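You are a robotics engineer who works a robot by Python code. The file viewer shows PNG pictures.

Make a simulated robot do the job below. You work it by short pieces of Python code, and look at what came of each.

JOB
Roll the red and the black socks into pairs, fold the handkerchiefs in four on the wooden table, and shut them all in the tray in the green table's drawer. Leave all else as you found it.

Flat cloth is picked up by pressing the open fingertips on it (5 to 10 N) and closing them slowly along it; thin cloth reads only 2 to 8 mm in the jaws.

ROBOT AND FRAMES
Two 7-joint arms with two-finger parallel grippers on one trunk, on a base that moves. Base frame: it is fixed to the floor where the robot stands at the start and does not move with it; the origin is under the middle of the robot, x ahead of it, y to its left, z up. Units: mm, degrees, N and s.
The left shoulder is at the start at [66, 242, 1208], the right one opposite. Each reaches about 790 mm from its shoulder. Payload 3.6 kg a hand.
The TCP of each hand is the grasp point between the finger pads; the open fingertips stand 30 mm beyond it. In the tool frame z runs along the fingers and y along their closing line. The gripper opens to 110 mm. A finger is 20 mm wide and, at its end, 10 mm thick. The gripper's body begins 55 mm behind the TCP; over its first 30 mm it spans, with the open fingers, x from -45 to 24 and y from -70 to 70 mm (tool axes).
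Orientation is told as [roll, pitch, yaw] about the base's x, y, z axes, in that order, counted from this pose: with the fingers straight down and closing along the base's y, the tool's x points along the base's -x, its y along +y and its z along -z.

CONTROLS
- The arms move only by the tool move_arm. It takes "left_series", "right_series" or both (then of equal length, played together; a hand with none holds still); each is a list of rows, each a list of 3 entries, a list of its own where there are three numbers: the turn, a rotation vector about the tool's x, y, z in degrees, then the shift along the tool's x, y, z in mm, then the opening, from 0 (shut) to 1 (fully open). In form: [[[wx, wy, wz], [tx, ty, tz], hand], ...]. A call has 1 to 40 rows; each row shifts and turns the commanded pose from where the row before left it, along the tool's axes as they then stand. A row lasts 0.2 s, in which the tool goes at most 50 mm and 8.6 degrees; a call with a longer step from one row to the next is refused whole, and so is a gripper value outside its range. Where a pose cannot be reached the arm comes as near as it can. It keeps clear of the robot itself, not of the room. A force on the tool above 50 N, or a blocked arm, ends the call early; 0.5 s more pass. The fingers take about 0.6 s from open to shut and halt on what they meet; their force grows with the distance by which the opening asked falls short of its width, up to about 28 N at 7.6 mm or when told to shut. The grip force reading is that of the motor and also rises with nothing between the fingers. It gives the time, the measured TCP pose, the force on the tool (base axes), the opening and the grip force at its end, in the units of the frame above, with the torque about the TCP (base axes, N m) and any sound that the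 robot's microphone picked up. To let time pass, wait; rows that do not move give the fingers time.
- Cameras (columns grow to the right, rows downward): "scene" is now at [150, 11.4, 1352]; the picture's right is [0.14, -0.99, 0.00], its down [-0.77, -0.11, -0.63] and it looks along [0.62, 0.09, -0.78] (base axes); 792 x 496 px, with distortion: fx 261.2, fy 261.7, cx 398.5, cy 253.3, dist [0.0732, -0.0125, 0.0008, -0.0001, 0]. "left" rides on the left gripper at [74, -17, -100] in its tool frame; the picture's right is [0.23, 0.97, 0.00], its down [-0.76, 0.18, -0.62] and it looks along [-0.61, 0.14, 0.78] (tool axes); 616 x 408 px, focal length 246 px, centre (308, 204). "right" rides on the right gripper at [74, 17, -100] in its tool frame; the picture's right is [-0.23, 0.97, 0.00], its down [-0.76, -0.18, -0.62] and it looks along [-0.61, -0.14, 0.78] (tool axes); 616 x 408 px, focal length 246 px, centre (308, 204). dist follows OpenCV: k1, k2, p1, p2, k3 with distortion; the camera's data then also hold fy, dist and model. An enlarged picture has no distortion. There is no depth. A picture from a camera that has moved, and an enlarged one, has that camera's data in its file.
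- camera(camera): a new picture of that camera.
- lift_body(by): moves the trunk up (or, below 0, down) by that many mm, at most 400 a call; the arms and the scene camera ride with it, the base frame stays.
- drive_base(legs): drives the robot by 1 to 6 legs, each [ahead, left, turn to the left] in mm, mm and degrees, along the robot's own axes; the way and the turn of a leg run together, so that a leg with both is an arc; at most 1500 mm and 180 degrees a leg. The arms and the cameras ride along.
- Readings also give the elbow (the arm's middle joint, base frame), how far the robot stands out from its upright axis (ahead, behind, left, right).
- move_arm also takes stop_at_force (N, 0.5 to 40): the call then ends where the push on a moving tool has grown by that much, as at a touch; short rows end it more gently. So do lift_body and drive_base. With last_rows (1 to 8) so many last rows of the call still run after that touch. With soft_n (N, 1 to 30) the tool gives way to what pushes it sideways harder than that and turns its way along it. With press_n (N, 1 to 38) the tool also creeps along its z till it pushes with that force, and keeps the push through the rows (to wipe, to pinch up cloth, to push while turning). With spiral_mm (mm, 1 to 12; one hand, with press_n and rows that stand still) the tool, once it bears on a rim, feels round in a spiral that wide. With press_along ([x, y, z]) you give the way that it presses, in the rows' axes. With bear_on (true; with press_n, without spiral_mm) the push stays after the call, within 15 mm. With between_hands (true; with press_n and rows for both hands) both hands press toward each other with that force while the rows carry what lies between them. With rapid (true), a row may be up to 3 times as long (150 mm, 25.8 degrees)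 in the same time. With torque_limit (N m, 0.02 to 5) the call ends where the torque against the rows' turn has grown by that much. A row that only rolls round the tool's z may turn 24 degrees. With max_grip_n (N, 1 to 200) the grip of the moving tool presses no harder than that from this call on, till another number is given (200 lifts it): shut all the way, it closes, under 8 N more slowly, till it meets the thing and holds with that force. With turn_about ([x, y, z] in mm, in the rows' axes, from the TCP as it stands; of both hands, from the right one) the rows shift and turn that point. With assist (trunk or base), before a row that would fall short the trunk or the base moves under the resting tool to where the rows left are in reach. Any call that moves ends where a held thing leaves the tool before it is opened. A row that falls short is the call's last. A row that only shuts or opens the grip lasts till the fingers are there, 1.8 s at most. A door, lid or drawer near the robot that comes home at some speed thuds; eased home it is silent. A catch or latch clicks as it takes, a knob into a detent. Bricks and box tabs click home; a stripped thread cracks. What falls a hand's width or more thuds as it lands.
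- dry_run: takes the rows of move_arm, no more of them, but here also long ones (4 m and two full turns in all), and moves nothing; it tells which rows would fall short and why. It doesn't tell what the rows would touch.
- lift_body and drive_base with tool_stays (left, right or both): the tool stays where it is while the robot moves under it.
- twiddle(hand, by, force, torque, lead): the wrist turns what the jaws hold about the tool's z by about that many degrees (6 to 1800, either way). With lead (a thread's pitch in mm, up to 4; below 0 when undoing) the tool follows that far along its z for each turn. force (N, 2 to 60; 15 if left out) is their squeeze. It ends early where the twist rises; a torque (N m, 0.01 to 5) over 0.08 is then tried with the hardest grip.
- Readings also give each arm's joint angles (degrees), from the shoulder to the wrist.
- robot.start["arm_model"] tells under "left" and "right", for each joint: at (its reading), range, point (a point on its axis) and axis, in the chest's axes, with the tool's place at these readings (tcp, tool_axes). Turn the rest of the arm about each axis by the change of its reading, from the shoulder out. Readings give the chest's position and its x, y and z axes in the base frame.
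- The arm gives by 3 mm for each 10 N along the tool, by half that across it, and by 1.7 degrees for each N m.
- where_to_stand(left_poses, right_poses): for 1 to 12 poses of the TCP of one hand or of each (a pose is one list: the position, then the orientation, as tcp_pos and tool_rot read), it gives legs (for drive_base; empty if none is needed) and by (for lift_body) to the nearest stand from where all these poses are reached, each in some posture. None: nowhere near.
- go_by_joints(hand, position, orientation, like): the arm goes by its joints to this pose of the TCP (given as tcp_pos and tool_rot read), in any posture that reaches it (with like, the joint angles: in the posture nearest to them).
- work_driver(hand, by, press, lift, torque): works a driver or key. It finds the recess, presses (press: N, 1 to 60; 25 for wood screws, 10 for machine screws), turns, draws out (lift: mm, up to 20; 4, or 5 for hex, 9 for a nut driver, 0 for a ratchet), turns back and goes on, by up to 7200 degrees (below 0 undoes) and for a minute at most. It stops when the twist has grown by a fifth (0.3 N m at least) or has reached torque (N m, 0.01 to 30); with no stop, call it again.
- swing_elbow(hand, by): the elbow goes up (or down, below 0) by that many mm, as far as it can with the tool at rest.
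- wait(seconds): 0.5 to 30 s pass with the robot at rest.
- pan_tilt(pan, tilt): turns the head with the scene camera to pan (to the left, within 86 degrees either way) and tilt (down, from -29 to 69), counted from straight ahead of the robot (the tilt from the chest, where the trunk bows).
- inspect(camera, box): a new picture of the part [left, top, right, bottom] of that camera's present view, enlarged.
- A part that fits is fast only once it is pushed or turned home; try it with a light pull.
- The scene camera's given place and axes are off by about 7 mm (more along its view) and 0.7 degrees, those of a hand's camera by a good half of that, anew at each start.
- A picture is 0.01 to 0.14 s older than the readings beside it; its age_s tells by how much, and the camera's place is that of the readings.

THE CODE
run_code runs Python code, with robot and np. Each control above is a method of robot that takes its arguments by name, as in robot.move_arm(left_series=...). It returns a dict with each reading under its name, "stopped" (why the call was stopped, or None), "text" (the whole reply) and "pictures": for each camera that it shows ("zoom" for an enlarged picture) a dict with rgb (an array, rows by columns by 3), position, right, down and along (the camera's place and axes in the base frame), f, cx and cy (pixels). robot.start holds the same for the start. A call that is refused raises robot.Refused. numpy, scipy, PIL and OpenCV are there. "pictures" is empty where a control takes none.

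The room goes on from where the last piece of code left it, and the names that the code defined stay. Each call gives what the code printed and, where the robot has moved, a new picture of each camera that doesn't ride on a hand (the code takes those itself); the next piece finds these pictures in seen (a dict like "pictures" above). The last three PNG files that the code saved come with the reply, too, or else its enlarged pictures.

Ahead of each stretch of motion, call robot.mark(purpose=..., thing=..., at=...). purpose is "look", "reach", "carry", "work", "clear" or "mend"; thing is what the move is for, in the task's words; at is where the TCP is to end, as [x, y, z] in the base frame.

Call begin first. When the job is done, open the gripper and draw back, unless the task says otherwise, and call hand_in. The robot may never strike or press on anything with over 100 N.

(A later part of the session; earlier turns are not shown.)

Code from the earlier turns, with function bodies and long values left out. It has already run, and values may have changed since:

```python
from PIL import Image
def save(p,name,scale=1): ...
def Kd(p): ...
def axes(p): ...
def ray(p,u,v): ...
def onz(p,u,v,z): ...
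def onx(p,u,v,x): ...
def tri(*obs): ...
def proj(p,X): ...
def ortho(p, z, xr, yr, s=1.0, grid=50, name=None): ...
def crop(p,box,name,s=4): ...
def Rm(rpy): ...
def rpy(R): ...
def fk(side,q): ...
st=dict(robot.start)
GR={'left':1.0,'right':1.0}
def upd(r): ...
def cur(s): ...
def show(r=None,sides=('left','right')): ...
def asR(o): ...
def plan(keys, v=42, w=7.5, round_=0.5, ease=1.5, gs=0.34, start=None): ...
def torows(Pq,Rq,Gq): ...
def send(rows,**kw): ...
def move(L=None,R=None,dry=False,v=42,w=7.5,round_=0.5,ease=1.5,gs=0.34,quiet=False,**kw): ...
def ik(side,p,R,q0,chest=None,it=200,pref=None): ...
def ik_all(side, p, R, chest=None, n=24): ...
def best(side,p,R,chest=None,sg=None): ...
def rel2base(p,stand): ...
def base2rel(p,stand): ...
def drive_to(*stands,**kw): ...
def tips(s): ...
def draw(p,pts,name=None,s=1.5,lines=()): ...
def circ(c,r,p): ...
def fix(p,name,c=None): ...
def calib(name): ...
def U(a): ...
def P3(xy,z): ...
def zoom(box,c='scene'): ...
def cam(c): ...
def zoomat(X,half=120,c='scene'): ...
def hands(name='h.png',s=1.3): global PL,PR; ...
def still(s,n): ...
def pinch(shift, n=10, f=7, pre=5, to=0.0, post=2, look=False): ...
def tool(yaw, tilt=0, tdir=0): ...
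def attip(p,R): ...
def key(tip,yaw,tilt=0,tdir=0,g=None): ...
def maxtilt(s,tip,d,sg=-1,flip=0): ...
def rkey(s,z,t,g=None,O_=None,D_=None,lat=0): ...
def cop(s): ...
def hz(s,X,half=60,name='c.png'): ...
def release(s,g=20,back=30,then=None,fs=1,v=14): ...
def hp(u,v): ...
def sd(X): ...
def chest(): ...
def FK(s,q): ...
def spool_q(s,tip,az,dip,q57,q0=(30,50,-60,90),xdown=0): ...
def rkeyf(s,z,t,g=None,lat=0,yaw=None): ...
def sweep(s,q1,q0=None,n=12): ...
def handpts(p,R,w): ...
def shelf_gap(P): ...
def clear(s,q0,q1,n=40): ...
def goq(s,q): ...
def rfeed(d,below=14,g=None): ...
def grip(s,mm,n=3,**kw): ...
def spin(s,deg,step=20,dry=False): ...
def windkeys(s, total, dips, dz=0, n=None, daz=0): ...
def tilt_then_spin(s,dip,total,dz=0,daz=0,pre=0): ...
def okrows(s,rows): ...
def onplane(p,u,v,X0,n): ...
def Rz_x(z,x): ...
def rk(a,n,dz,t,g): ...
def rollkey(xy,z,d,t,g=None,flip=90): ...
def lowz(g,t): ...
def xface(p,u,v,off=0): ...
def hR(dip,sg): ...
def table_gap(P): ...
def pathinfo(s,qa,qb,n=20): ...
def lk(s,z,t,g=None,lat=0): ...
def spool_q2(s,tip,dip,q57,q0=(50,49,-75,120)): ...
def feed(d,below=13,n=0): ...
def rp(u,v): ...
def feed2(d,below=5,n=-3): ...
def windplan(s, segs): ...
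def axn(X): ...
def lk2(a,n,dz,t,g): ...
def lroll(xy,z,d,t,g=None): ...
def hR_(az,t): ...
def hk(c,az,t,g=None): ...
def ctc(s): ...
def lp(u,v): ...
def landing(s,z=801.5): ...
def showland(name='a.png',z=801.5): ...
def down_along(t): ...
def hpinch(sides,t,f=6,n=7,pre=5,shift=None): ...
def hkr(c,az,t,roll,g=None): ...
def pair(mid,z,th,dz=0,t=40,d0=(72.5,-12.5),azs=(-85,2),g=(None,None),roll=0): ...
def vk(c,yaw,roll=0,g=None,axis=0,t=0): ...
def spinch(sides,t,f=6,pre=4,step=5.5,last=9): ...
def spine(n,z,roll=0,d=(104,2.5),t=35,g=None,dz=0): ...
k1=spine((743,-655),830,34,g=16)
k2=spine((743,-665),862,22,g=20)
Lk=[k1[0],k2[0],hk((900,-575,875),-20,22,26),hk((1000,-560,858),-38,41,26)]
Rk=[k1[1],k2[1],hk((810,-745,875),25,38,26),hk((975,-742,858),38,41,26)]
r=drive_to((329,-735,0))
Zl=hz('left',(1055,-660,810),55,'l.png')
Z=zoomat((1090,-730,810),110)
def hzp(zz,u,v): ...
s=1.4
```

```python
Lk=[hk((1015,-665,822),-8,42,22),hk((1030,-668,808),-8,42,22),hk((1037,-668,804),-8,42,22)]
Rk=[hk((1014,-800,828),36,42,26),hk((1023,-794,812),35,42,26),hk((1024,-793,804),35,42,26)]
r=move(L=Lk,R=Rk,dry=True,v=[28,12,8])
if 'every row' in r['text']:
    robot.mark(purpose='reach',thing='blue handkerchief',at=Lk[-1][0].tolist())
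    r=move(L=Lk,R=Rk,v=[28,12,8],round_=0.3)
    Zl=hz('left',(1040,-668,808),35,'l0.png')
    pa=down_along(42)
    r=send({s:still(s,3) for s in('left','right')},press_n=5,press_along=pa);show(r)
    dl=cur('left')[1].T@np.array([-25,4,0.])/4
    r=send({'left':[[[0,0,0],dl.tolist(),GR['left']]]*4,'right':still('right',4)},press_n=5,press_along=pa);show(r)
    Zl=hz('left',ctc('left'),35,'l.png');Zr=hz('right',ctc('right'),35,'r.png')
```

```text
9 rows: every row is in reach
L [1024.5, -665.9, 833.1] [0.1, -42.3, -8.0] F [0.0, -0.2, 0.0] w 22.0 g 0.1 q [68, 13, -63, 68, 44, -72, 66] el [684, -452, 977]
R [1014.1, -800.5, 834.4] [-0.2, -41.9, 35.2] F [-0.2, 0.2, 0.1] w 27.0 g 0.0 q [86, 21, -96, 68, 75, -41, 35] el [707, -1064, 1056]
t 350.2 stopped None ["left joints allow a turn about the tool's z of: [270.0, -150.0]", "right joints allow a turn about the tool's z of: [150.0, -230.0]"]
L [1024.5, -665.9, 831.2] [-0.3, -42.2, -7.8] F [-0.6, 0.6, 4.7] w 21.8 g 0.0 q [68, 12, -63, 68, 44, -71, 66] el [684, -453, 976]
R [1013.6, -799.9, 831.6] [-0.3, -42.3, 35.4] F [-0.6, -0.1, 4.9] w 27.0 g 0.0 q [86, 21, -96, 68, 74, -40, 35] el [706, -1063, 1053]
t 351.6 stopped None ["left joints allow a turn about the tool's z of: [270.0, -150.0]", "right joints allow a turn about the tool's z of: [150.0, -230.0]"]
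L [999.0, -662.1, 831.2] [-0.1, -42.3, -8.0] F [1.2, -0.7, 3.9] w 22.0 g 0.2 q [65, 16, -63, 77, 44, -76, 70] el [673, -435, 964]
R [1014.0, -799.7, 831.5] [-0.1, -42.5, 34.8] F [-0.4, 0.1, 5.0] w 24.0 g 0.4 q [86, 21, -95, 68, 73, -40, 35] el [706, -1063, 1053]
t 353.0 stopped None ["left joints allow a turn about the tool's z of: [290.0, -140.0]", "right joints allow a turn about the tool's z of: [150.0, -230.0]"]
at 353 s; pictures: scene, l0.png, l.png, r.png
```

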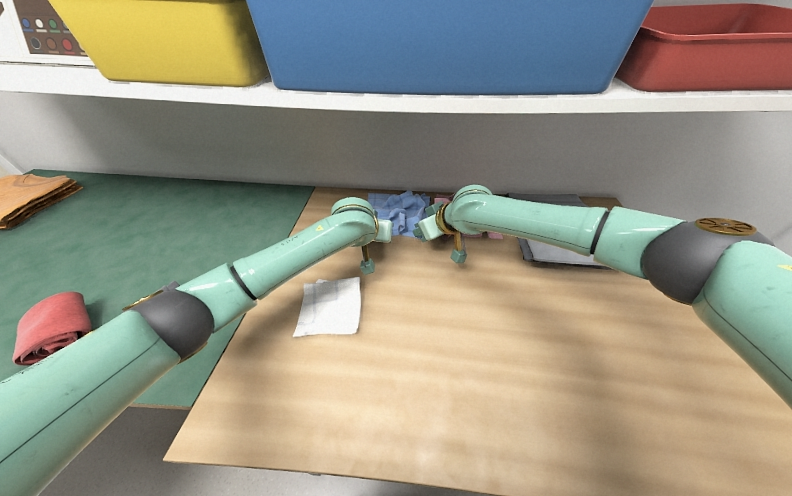

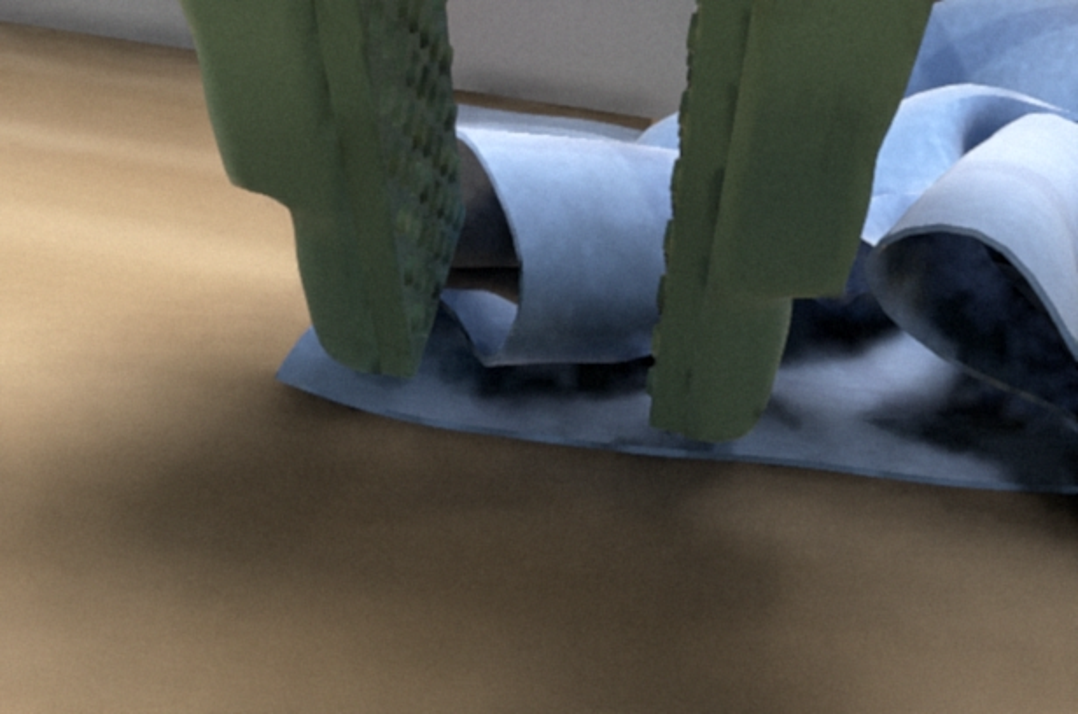

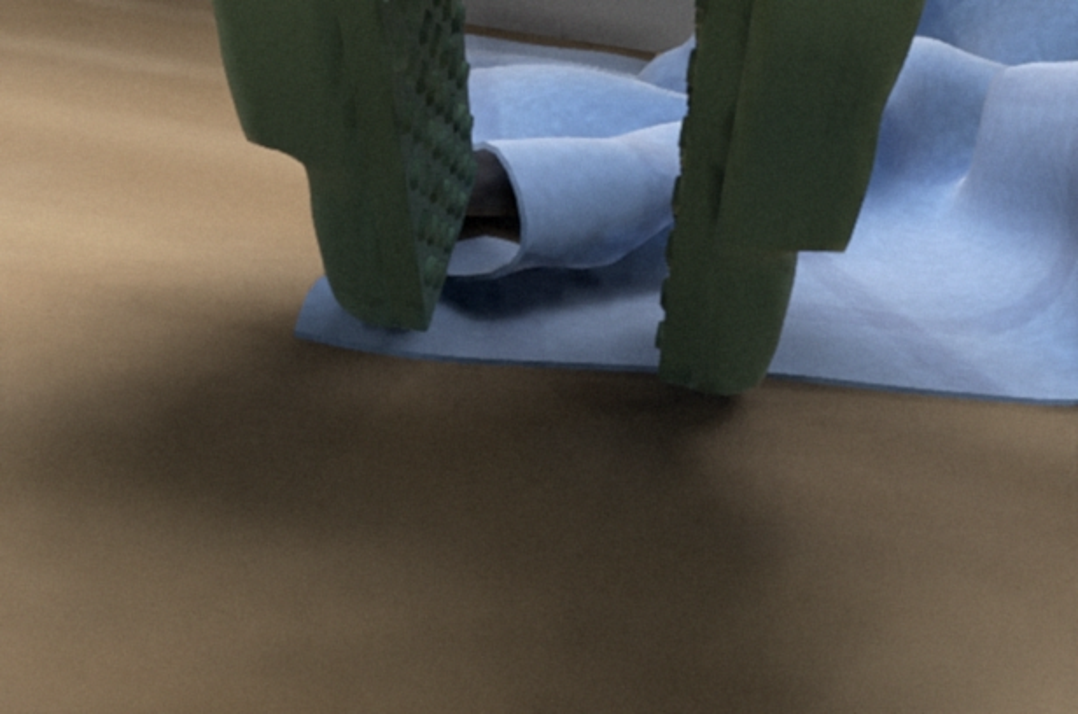

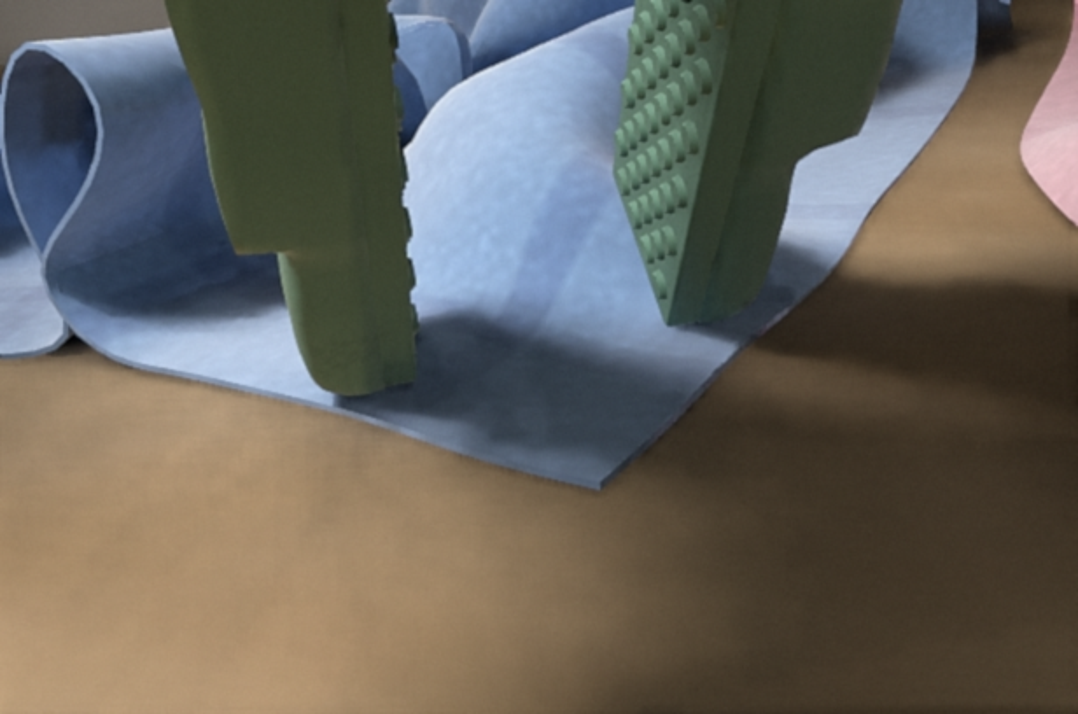

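```python
print(ctc('left'),ctc('right'))
ortho(Zl,802,(995,1065),(-700,-635),s=10,grid=10,name='o.png')
Zr2=hz('right',(1025,-665,808),35,'r.png')
Z=zoomat((1060,-690,810),70);save(Z,'z.png',1.4)
```

```text
[1011.7 -663.9  802.3] [1024.6 -792.4  802.6]
at 353 s; pictures: o.png, r.png, z.png
```

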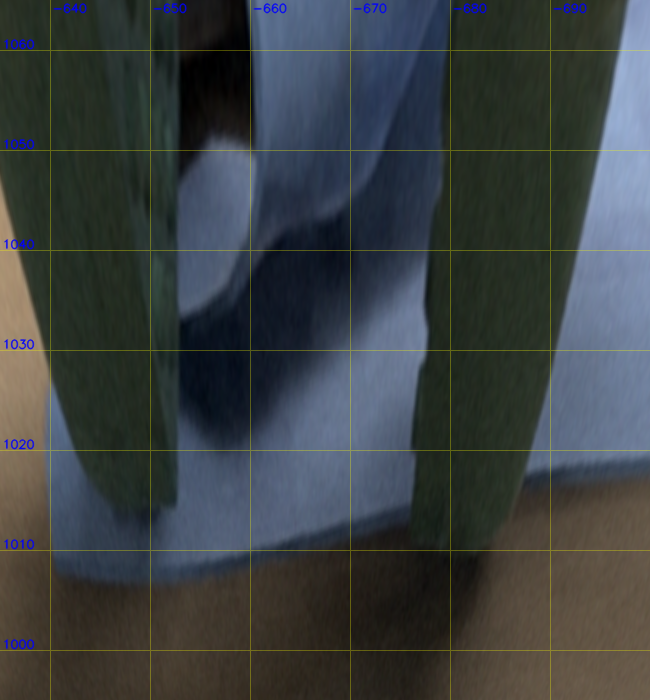

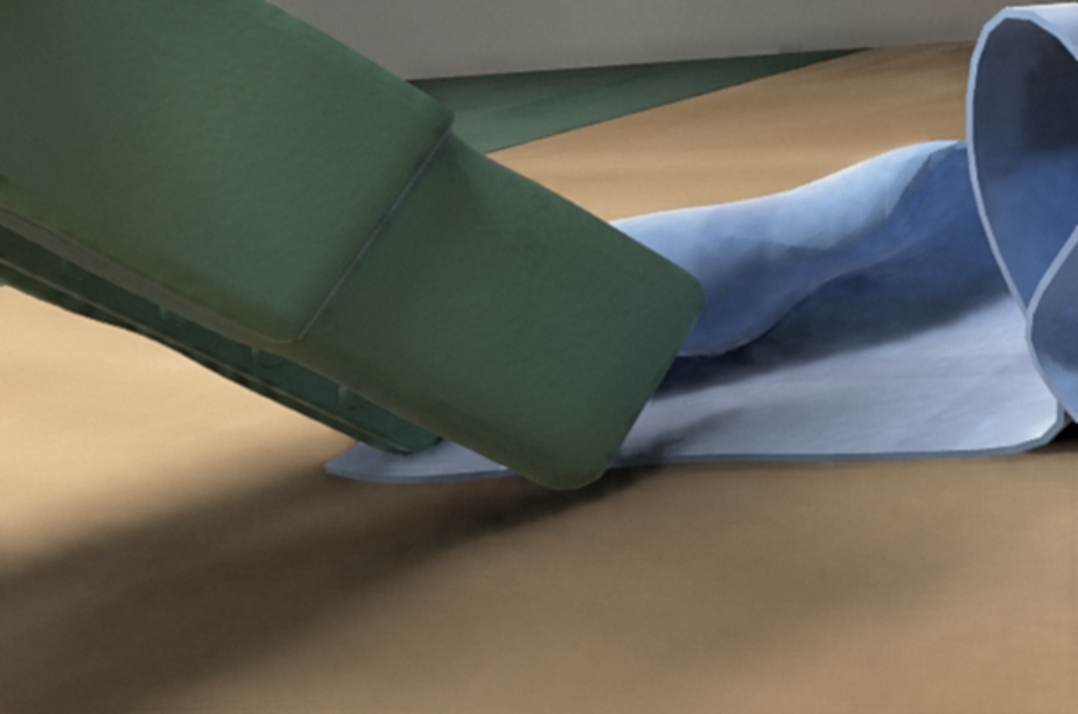

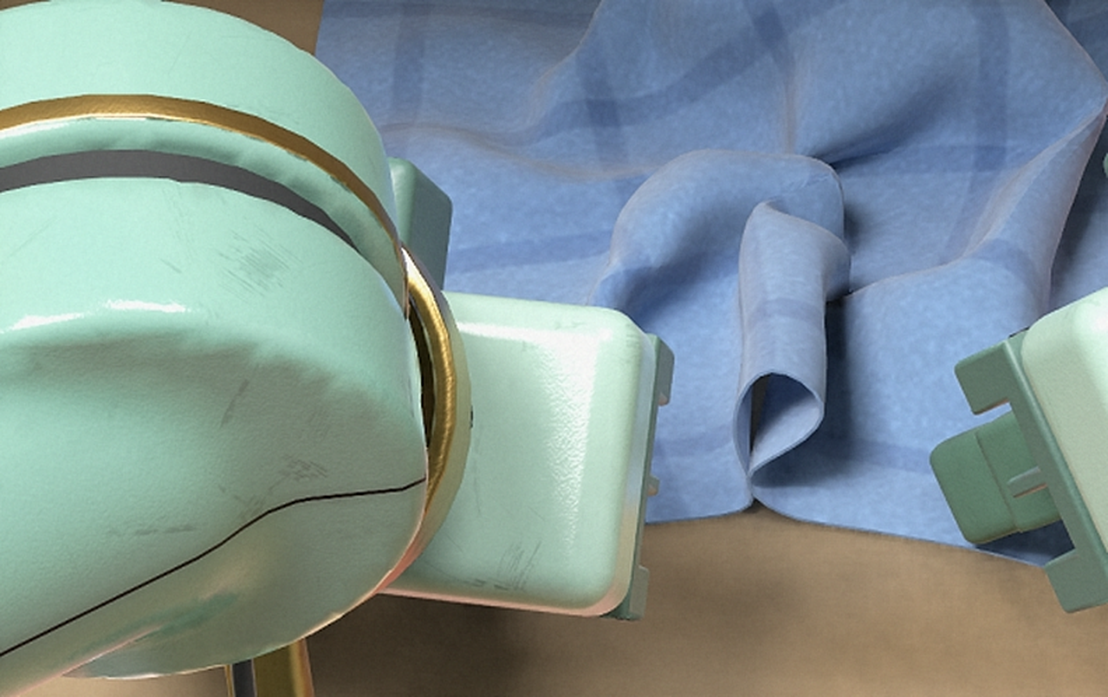

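```python
robot.mark(purpose='reach',thing='blue handkerchief',at=hk((1022,-675,803),0,42)[0].tolist())
r=move(L=[hk((1011,-668,807),-5,42,22),hk((1017,-675,807),0,42,22),hk((1022.5,-675,804),0,42,22)],v=7)
Zl=hz('left',ctc('left'),35,'l.png');Zr2=hz('right',(1030,-675,808),35,'r.png')
```

```text
L [1009.7, -673.9, 830.8] [-0.1, -41.9, 0.0] F [-0.1, 0.1, 2.2] w 22.0 g 0.2 q [66, 10, -62, 70, 40, -81, 78] el [679, -468, 966]
t 354.7 stopped None ["left joints allow a turn about the tool's z of: [280.0, -130.0]"]
at 355 s; pictures: scene, l.png, r.png
```

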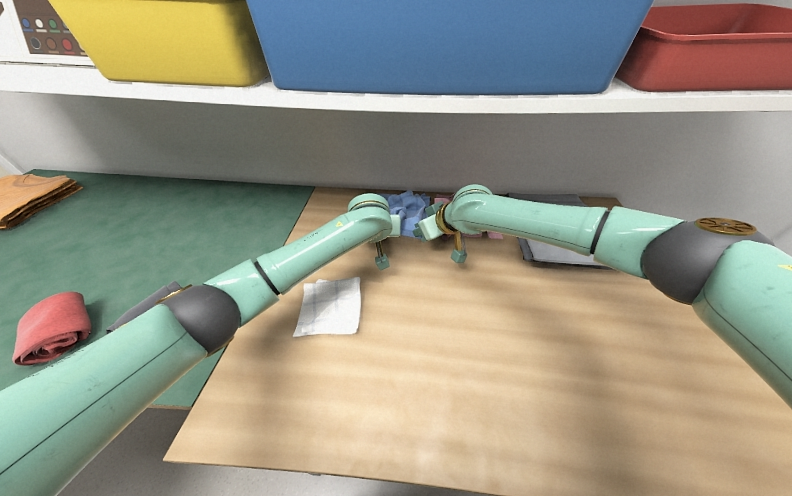

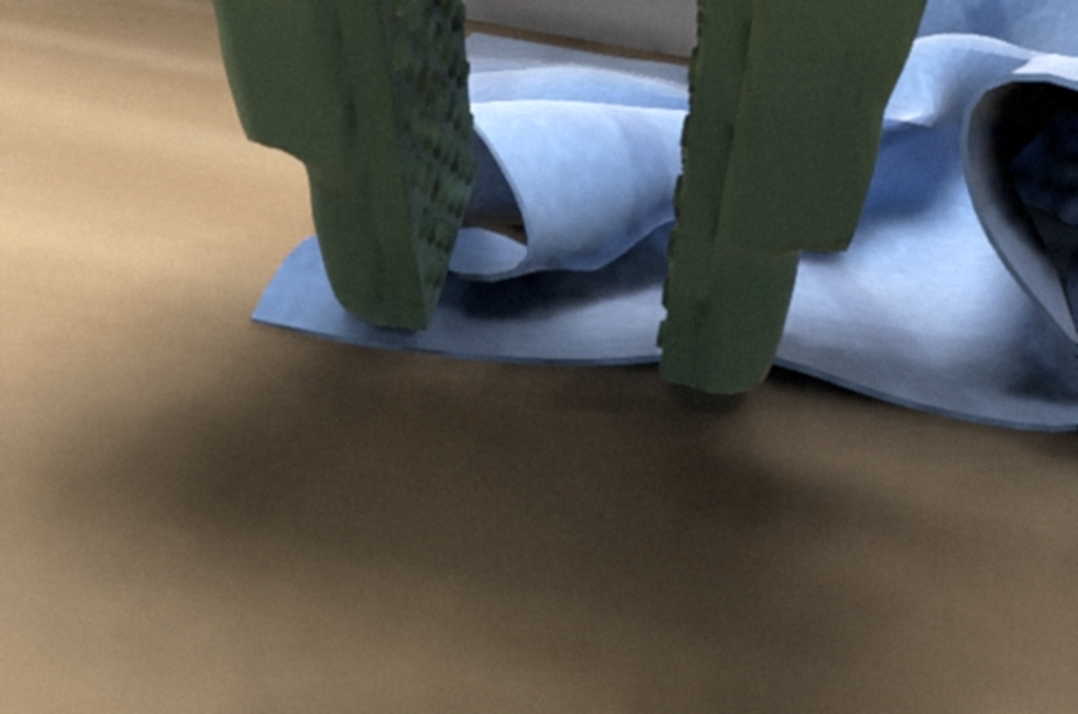

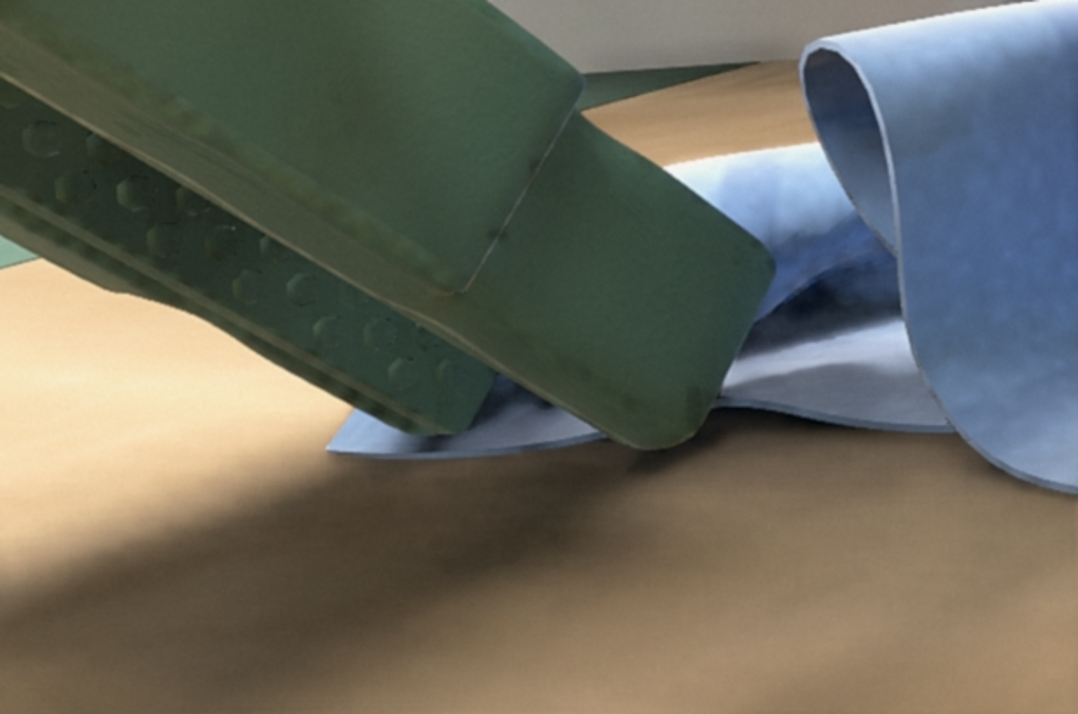

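```python
robot.mark(purpose='reach',thing='blue handkerchief',at=st['right_tcp_pos'])
r=spinch(('right',),42,pre=2)
p,R_=cur('left');piv=np.array([10,17,30.]);PV=p+R_@piv;print(PV)
def about(P,az,t,roll,g=None,piv=piv):
    R2=hkr((0,0,0),az,t,roll)[1];return (np.array(P)-R2@piv,R2,g)
Lk=[about(PV+[0,0,-0.3],-8,42,-16),about(PV+[0,0,-0.3],-10,42,-16),about(PV+[0,0,-0.3],-10,42,-16)]
Rk=[hk((1020,-795,812),35,42),hk((995,-812,816),30,42),hk((966,-830,812),22,42)]
r=move(L=Lk,R=Rk,dry=True,v=16)
if 'every row' in r['text']:
    robot.mark(purpose='mend',thing='blue handkerchief',at=Rk[-1][0].tolist())
    r=move(L=Lk,R=Rk,v=16)
    Zl=hz('left',ctc('left'),35,'l.png');hands('h.png')
```

```text
R [1013.9, -799.6, 831.4] [0.0, -42.5, 35.0] F [-0.8, -0.1, 6.8] w 24.0 g 1.0 q [86, 21, -95, 68, 74, -40, 35] el [706, -1063, 1053]
t 355.7 stopped None ["right joints allow a turn about the tool's z of: [150.0, -230.0]"]
R [1013.9, -799.7, 831.8] [-0.3, -42.1, 35.4] F [-0.5, -0.5, 5.1] w 0.0 g 1.3 q [86, 21, -95, 68, 74, -40, 34] el [706, -1063, 1053]
t 362.4 stopped None ["right joints allow a turn about the tool's z of: [150.0, -230.0]"]
[1022.2 -656.9  801.8]
8 rows: every row is in reach
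L [1008.8, -664.2, 835.5] [-20.8, -39.9, 4.6] F [-0.1, -0.4, 1.8] w 21.8 g 0.0 q [63, 18, -58, 75, 52, -63, 63] el [667, -421, 962]
R [994.3, -812.1, 840.8] [0.5, -42.0, 31.6] F [-0.1, 0.4, -0.2] w 0.0 g 0.0 q [86, 26, -95, 78, 67, -45, 47] el [699, -1088, 1057]
t 364.6 stopped stopped in row 5 (right hand): the held thing left the tool; the commanded pose is now the measured one ["left joints allow a turn about the tool's z of: [300.0, -150.0]", "right joints allow a turn about the tool's z of: [180.0, -260.0]", 'stopped in row 5 (right hand): the held thing left the tool; the commanded pose is now the measured one']
at 365 s; pictures: scene, l.png, h.png
```

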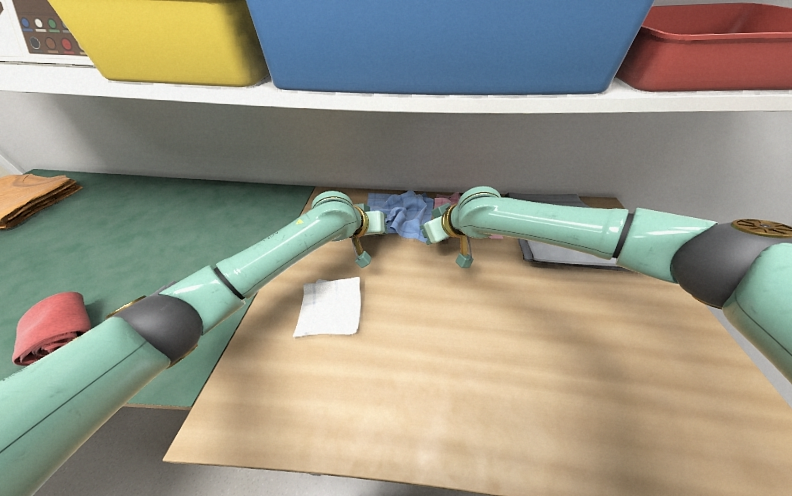

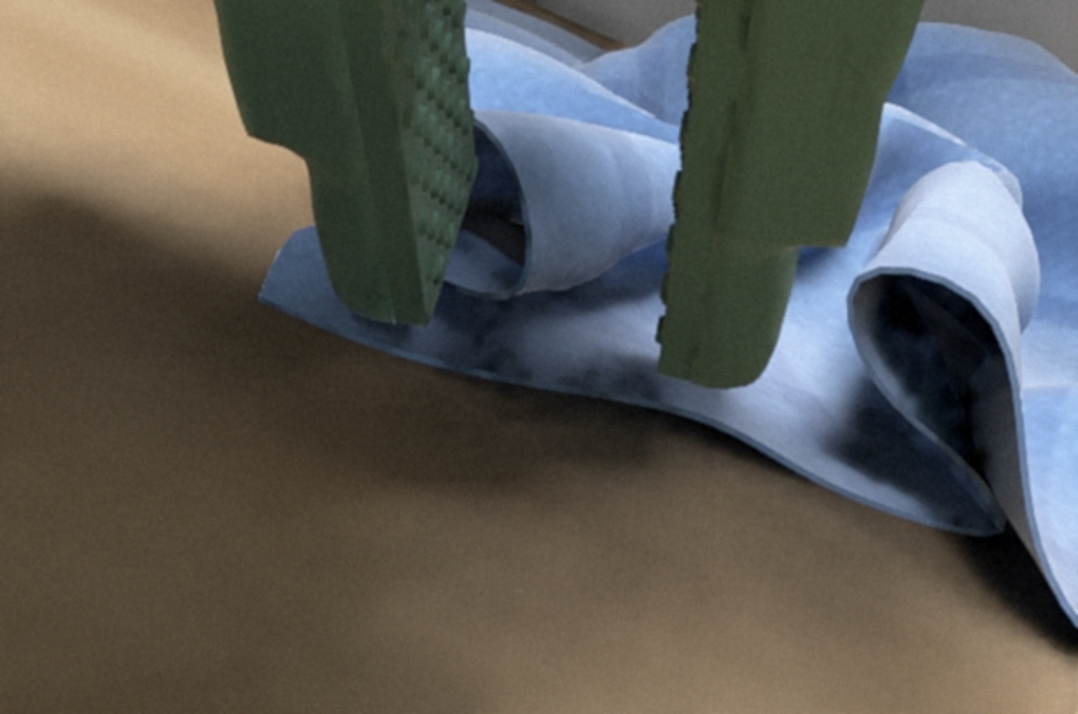

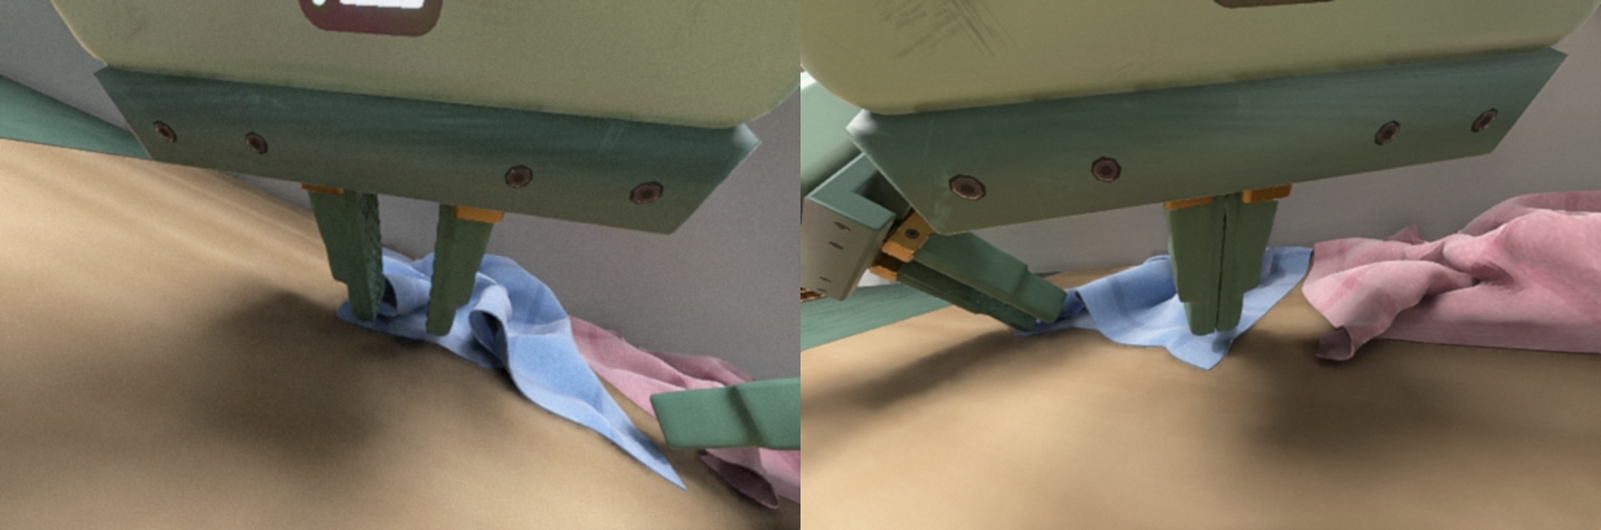

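```python
print(ctc('left'),ctc('right'))
Zr=zoomat((1010,-795,803),50,'right');ortho(Zr,802,(970,1070),(-850,-735),s=7,grid=10,name='o.png')
Image.fromarray(Zr['rgb'][::-1,::-1]).resize((1078,714)).save('r.png')
Z=zoomat((1040,-740,810),80);save(Z,'z.png',1.4)
```

```text
[1019.9 -674.   807.6] [1004.9 -805.3  811.8]
at 365 s; pictures: o.png, r.png, z.png
```

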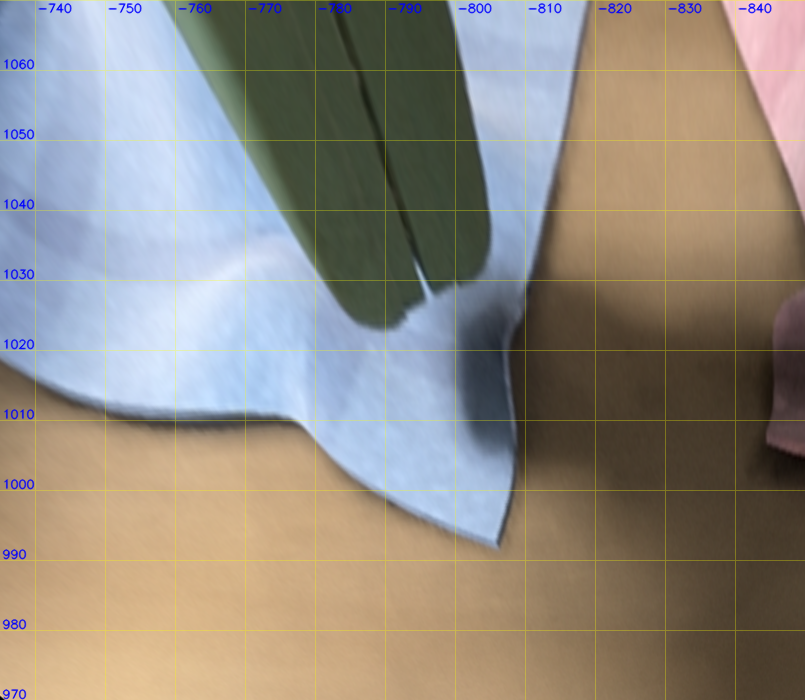

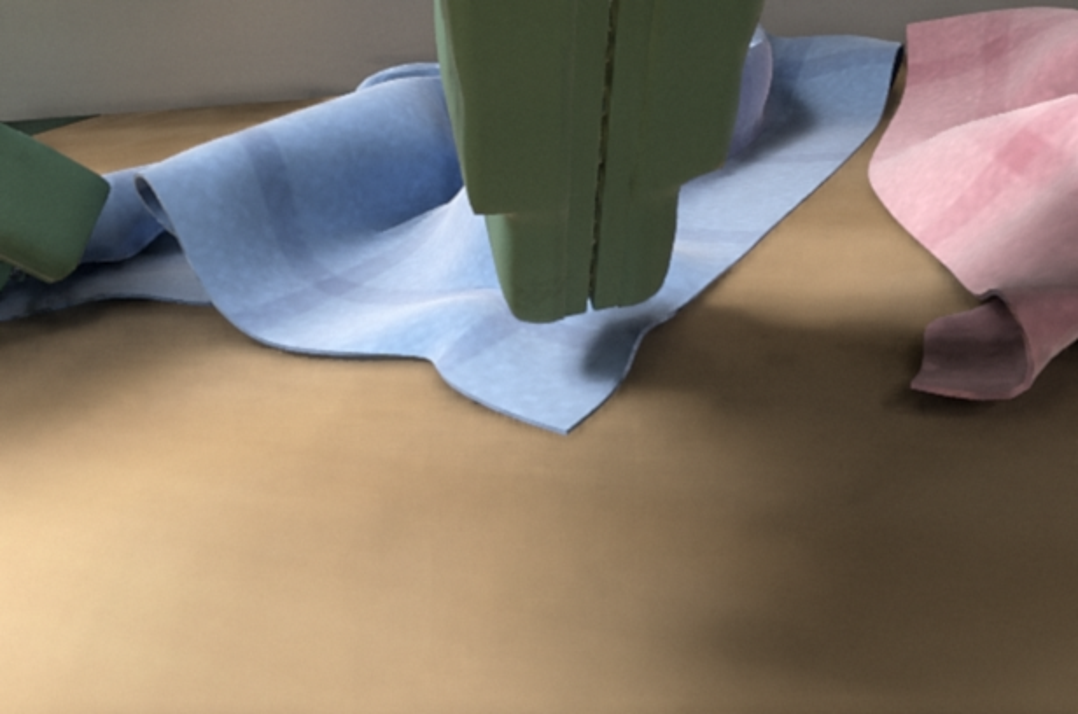

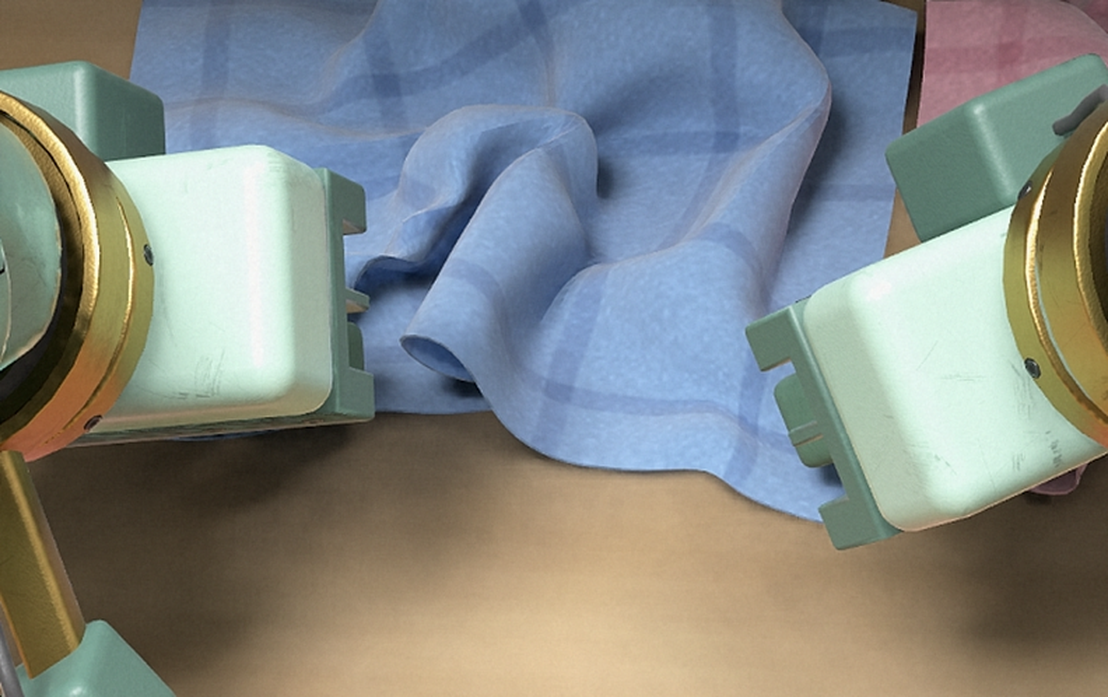

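```python
robot.mark(purpose='mend',thing='blue handkerchief',at=hk((1023,-790,803),33,40)[0].tolist())
r=move(R=[hk((1016,-795,818),33,40,31),hk((1023,-790,812),33,40,31),hk((1023,-790,803.5),33,40,31)],v=10,gs=0.15)
pa=down_along(40)
r=send({'right':still('right',4)},press_n=9,press_along=pa);show(r,('right',))
def steps(s,ws,dy=0.2): return [[[0,0,0],[0,dy*(-1)**i,0],w/110] for i,w in enumerate(ws)]
r=send({'right':steps('right',[27,23,19,15])},press_n=9,press_along=pa);show(r,('right',))
Zr=hz('right',ctc('right'),30,'r.png')
```

```text
R [1013.1, -796.2, 832.9] [-0.1, -40.0, 33.1] F [0.0, 0.1, 0.3] w 31.0 g 0.1 q [86, 20, -95, 68, 74, -44, 38] el [708, -1056, 1055]
t 366.0 stopped None ["right joints allow a turn about the tool's z of: [140.0, -220.0]"]
R [1013.1, -796.3, 832.0] [-0.4, -40.4, 33.3] F [0.5, -0.6, 8.7] w 31.0 g 0.0 q [86, 20, -95, 68, 74, -44, 38] el [708, -1056, 1054]
t 367.1 stopped None ["right joints allow a turn about the tool's z of: [140.0, -220.0]"]
R [1014.0, -797.0, 832.1] [0.2, -40.5, 32.8] F [-0.4, -0.7, 10.2] w 14.0 g 0.7 q [86, 20, -94, 67, 74, -44, 38] el [708, -1056, 1053]
t 368.9 stopped None ["right joints allow a turn about the tool's z of: [140.0, -220.0]"]
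at 369 s; pictures: scene, r.png
```

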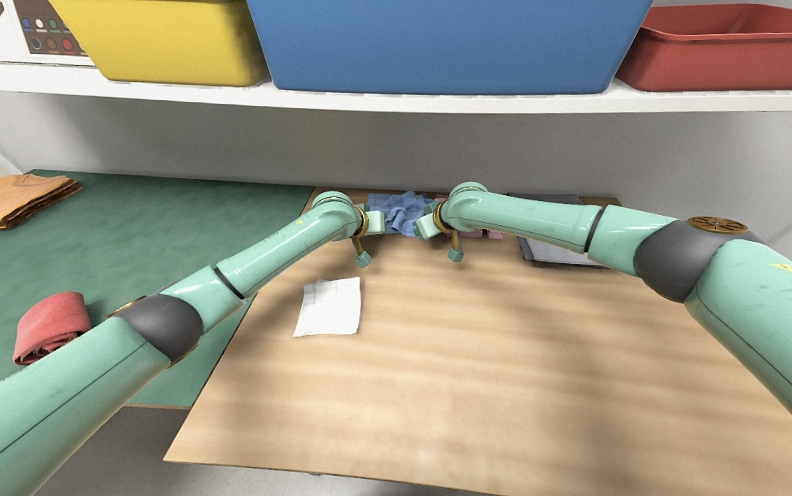

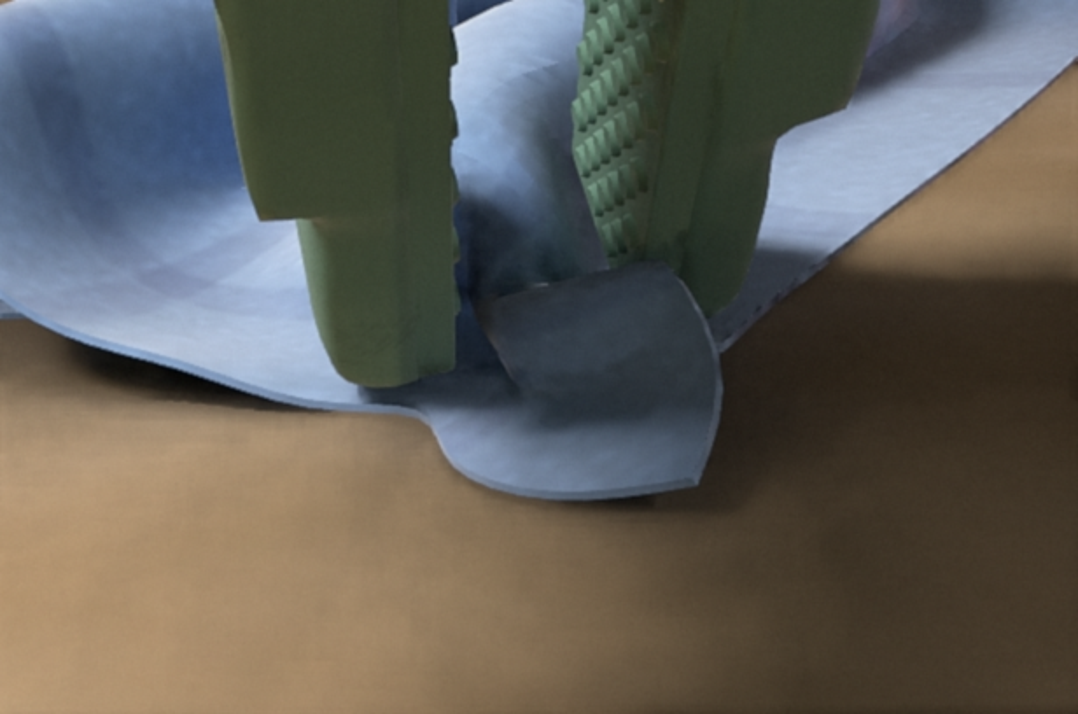

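```python
r=send({'right':steps('right',[11,7,0,0,0])},press_n=9,press_along=pa);show(r,('right',))
Zr=hz('right',ctc('right'),30,'r.png');Zl=hz('left',ctc('right'),35,'l.png')
```

```text
R [1013.3, -796.5, 832.0] [0.1, -40.6, 32.8] F [-0.2, -0.4, 9.8] w 2.0 g 19.9 q [86, 20, -94, 68, 74, -44, 38] el [708, -1056, 1053]
t 370.7 stopped None ["right joints allow a turn about the tool's z of: [140.0, -220.0]"]
at 371 s; pictures: scene, r.png, l.png
```

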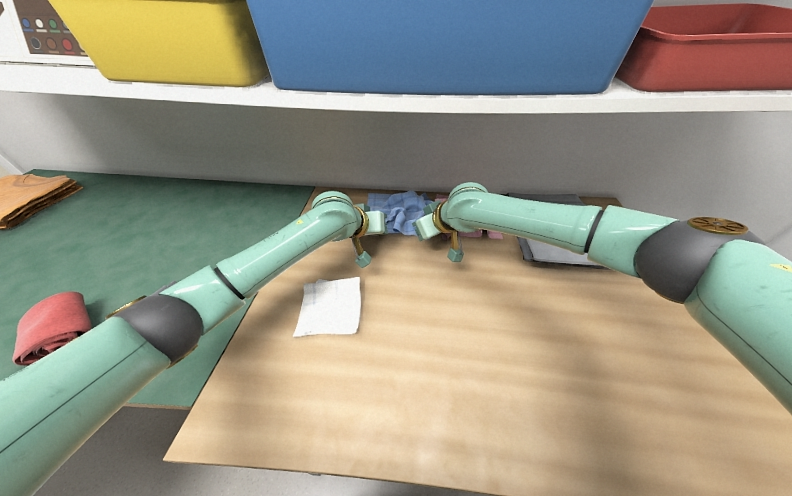

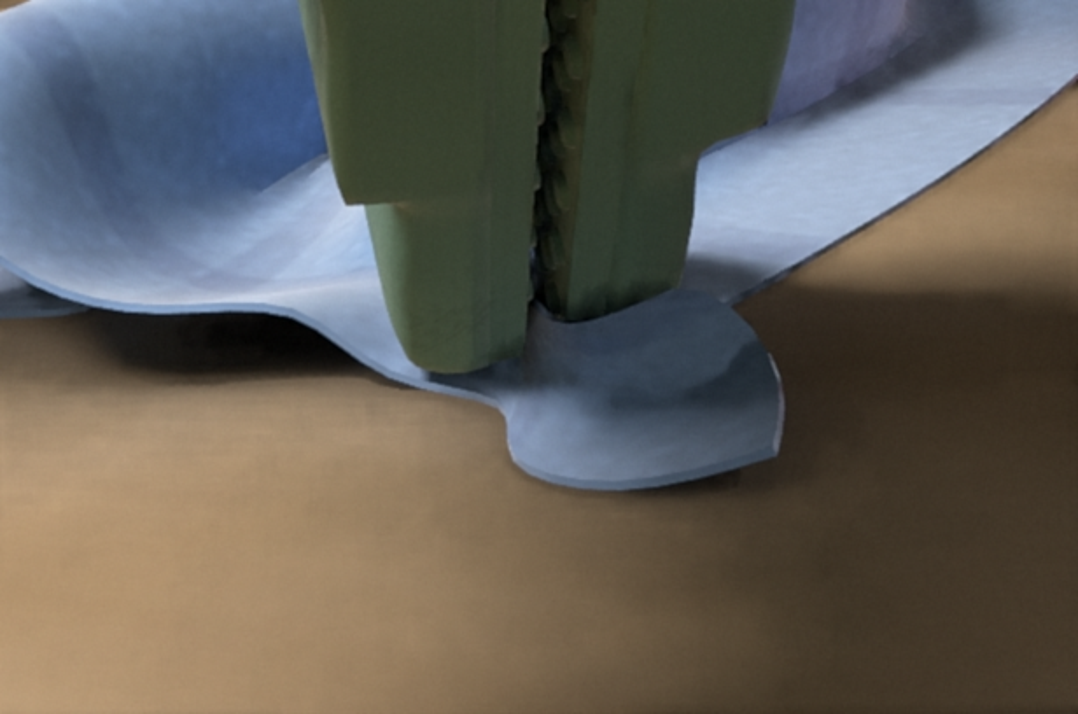

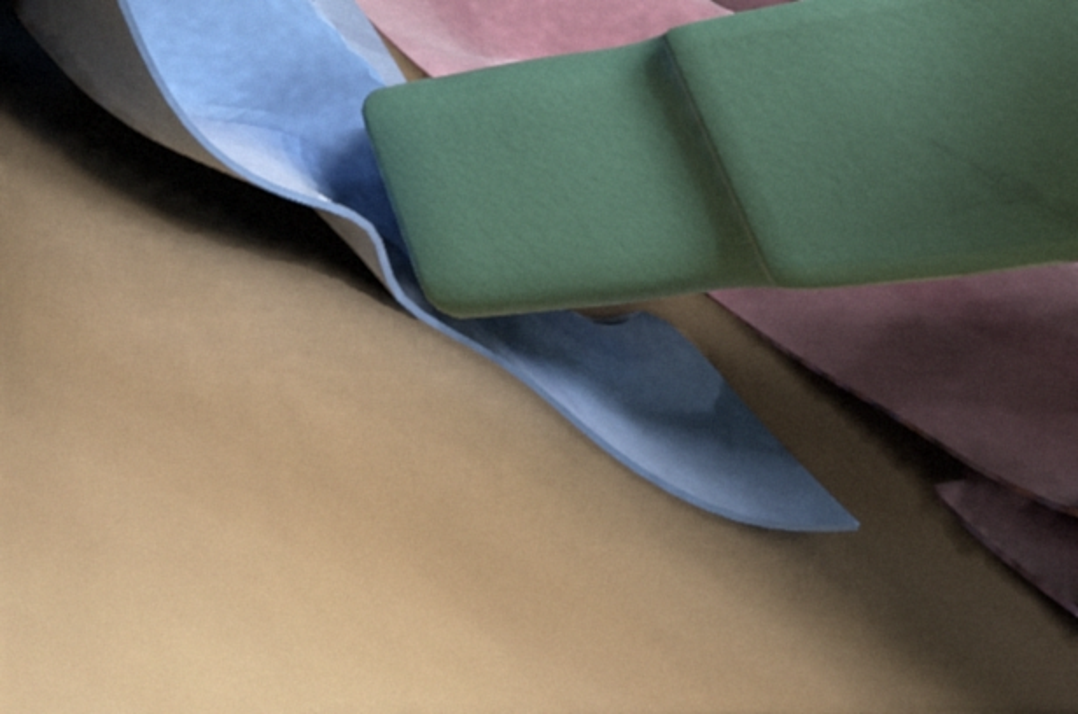

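```python
Rk=[hk((1018,-793,812),33,41),hk((995,-810,816),29,42),hk((966,-827,812),22,42)]
robot.mark(purpose='mend',thing='blue handkerchief',at=Rk[-1][0].tolist())
r=move(R=Rk,v=16);show()
Zl=hz('left',ctc('left'),35,'l.png');hands('h.png')
```

```text
R [954.3, -831.7, 836.5] [-0.2, -41.6, 22.4] F [0.1, 0.2, 0.0] w 1.8 g 20.4 q [82, 31, -92, 92, 55, -58, 72] el [682, -1115, 1044]
t 372.8 stopped None ["right joints allow a turn about the tool's z of: [160.0, -290.0]"]
L [1008.9, -664.3, 835.5] [-20.8, -39.9, 4.6] F [-0.3, -0.5, 1.6] w 22.0 g 0.1 q [63, 18, -58, 75, 52, -63, 63] el [667, -421, 962]
R [954.3, -831.7, 836.5] [-0.2, -41.6, 22.4] F [0.1, 0.2, 0.0] w 1.8 g 20.4 q [82, 31, -92, 92, 55, -58, 72] el [682, -1115, 1044]
t 372.8 stopped None ["right joints allow a turn about the tool's z of: [160.0, -290.0]"]
at 373 s; pictures: scene, l.png, h.png
```

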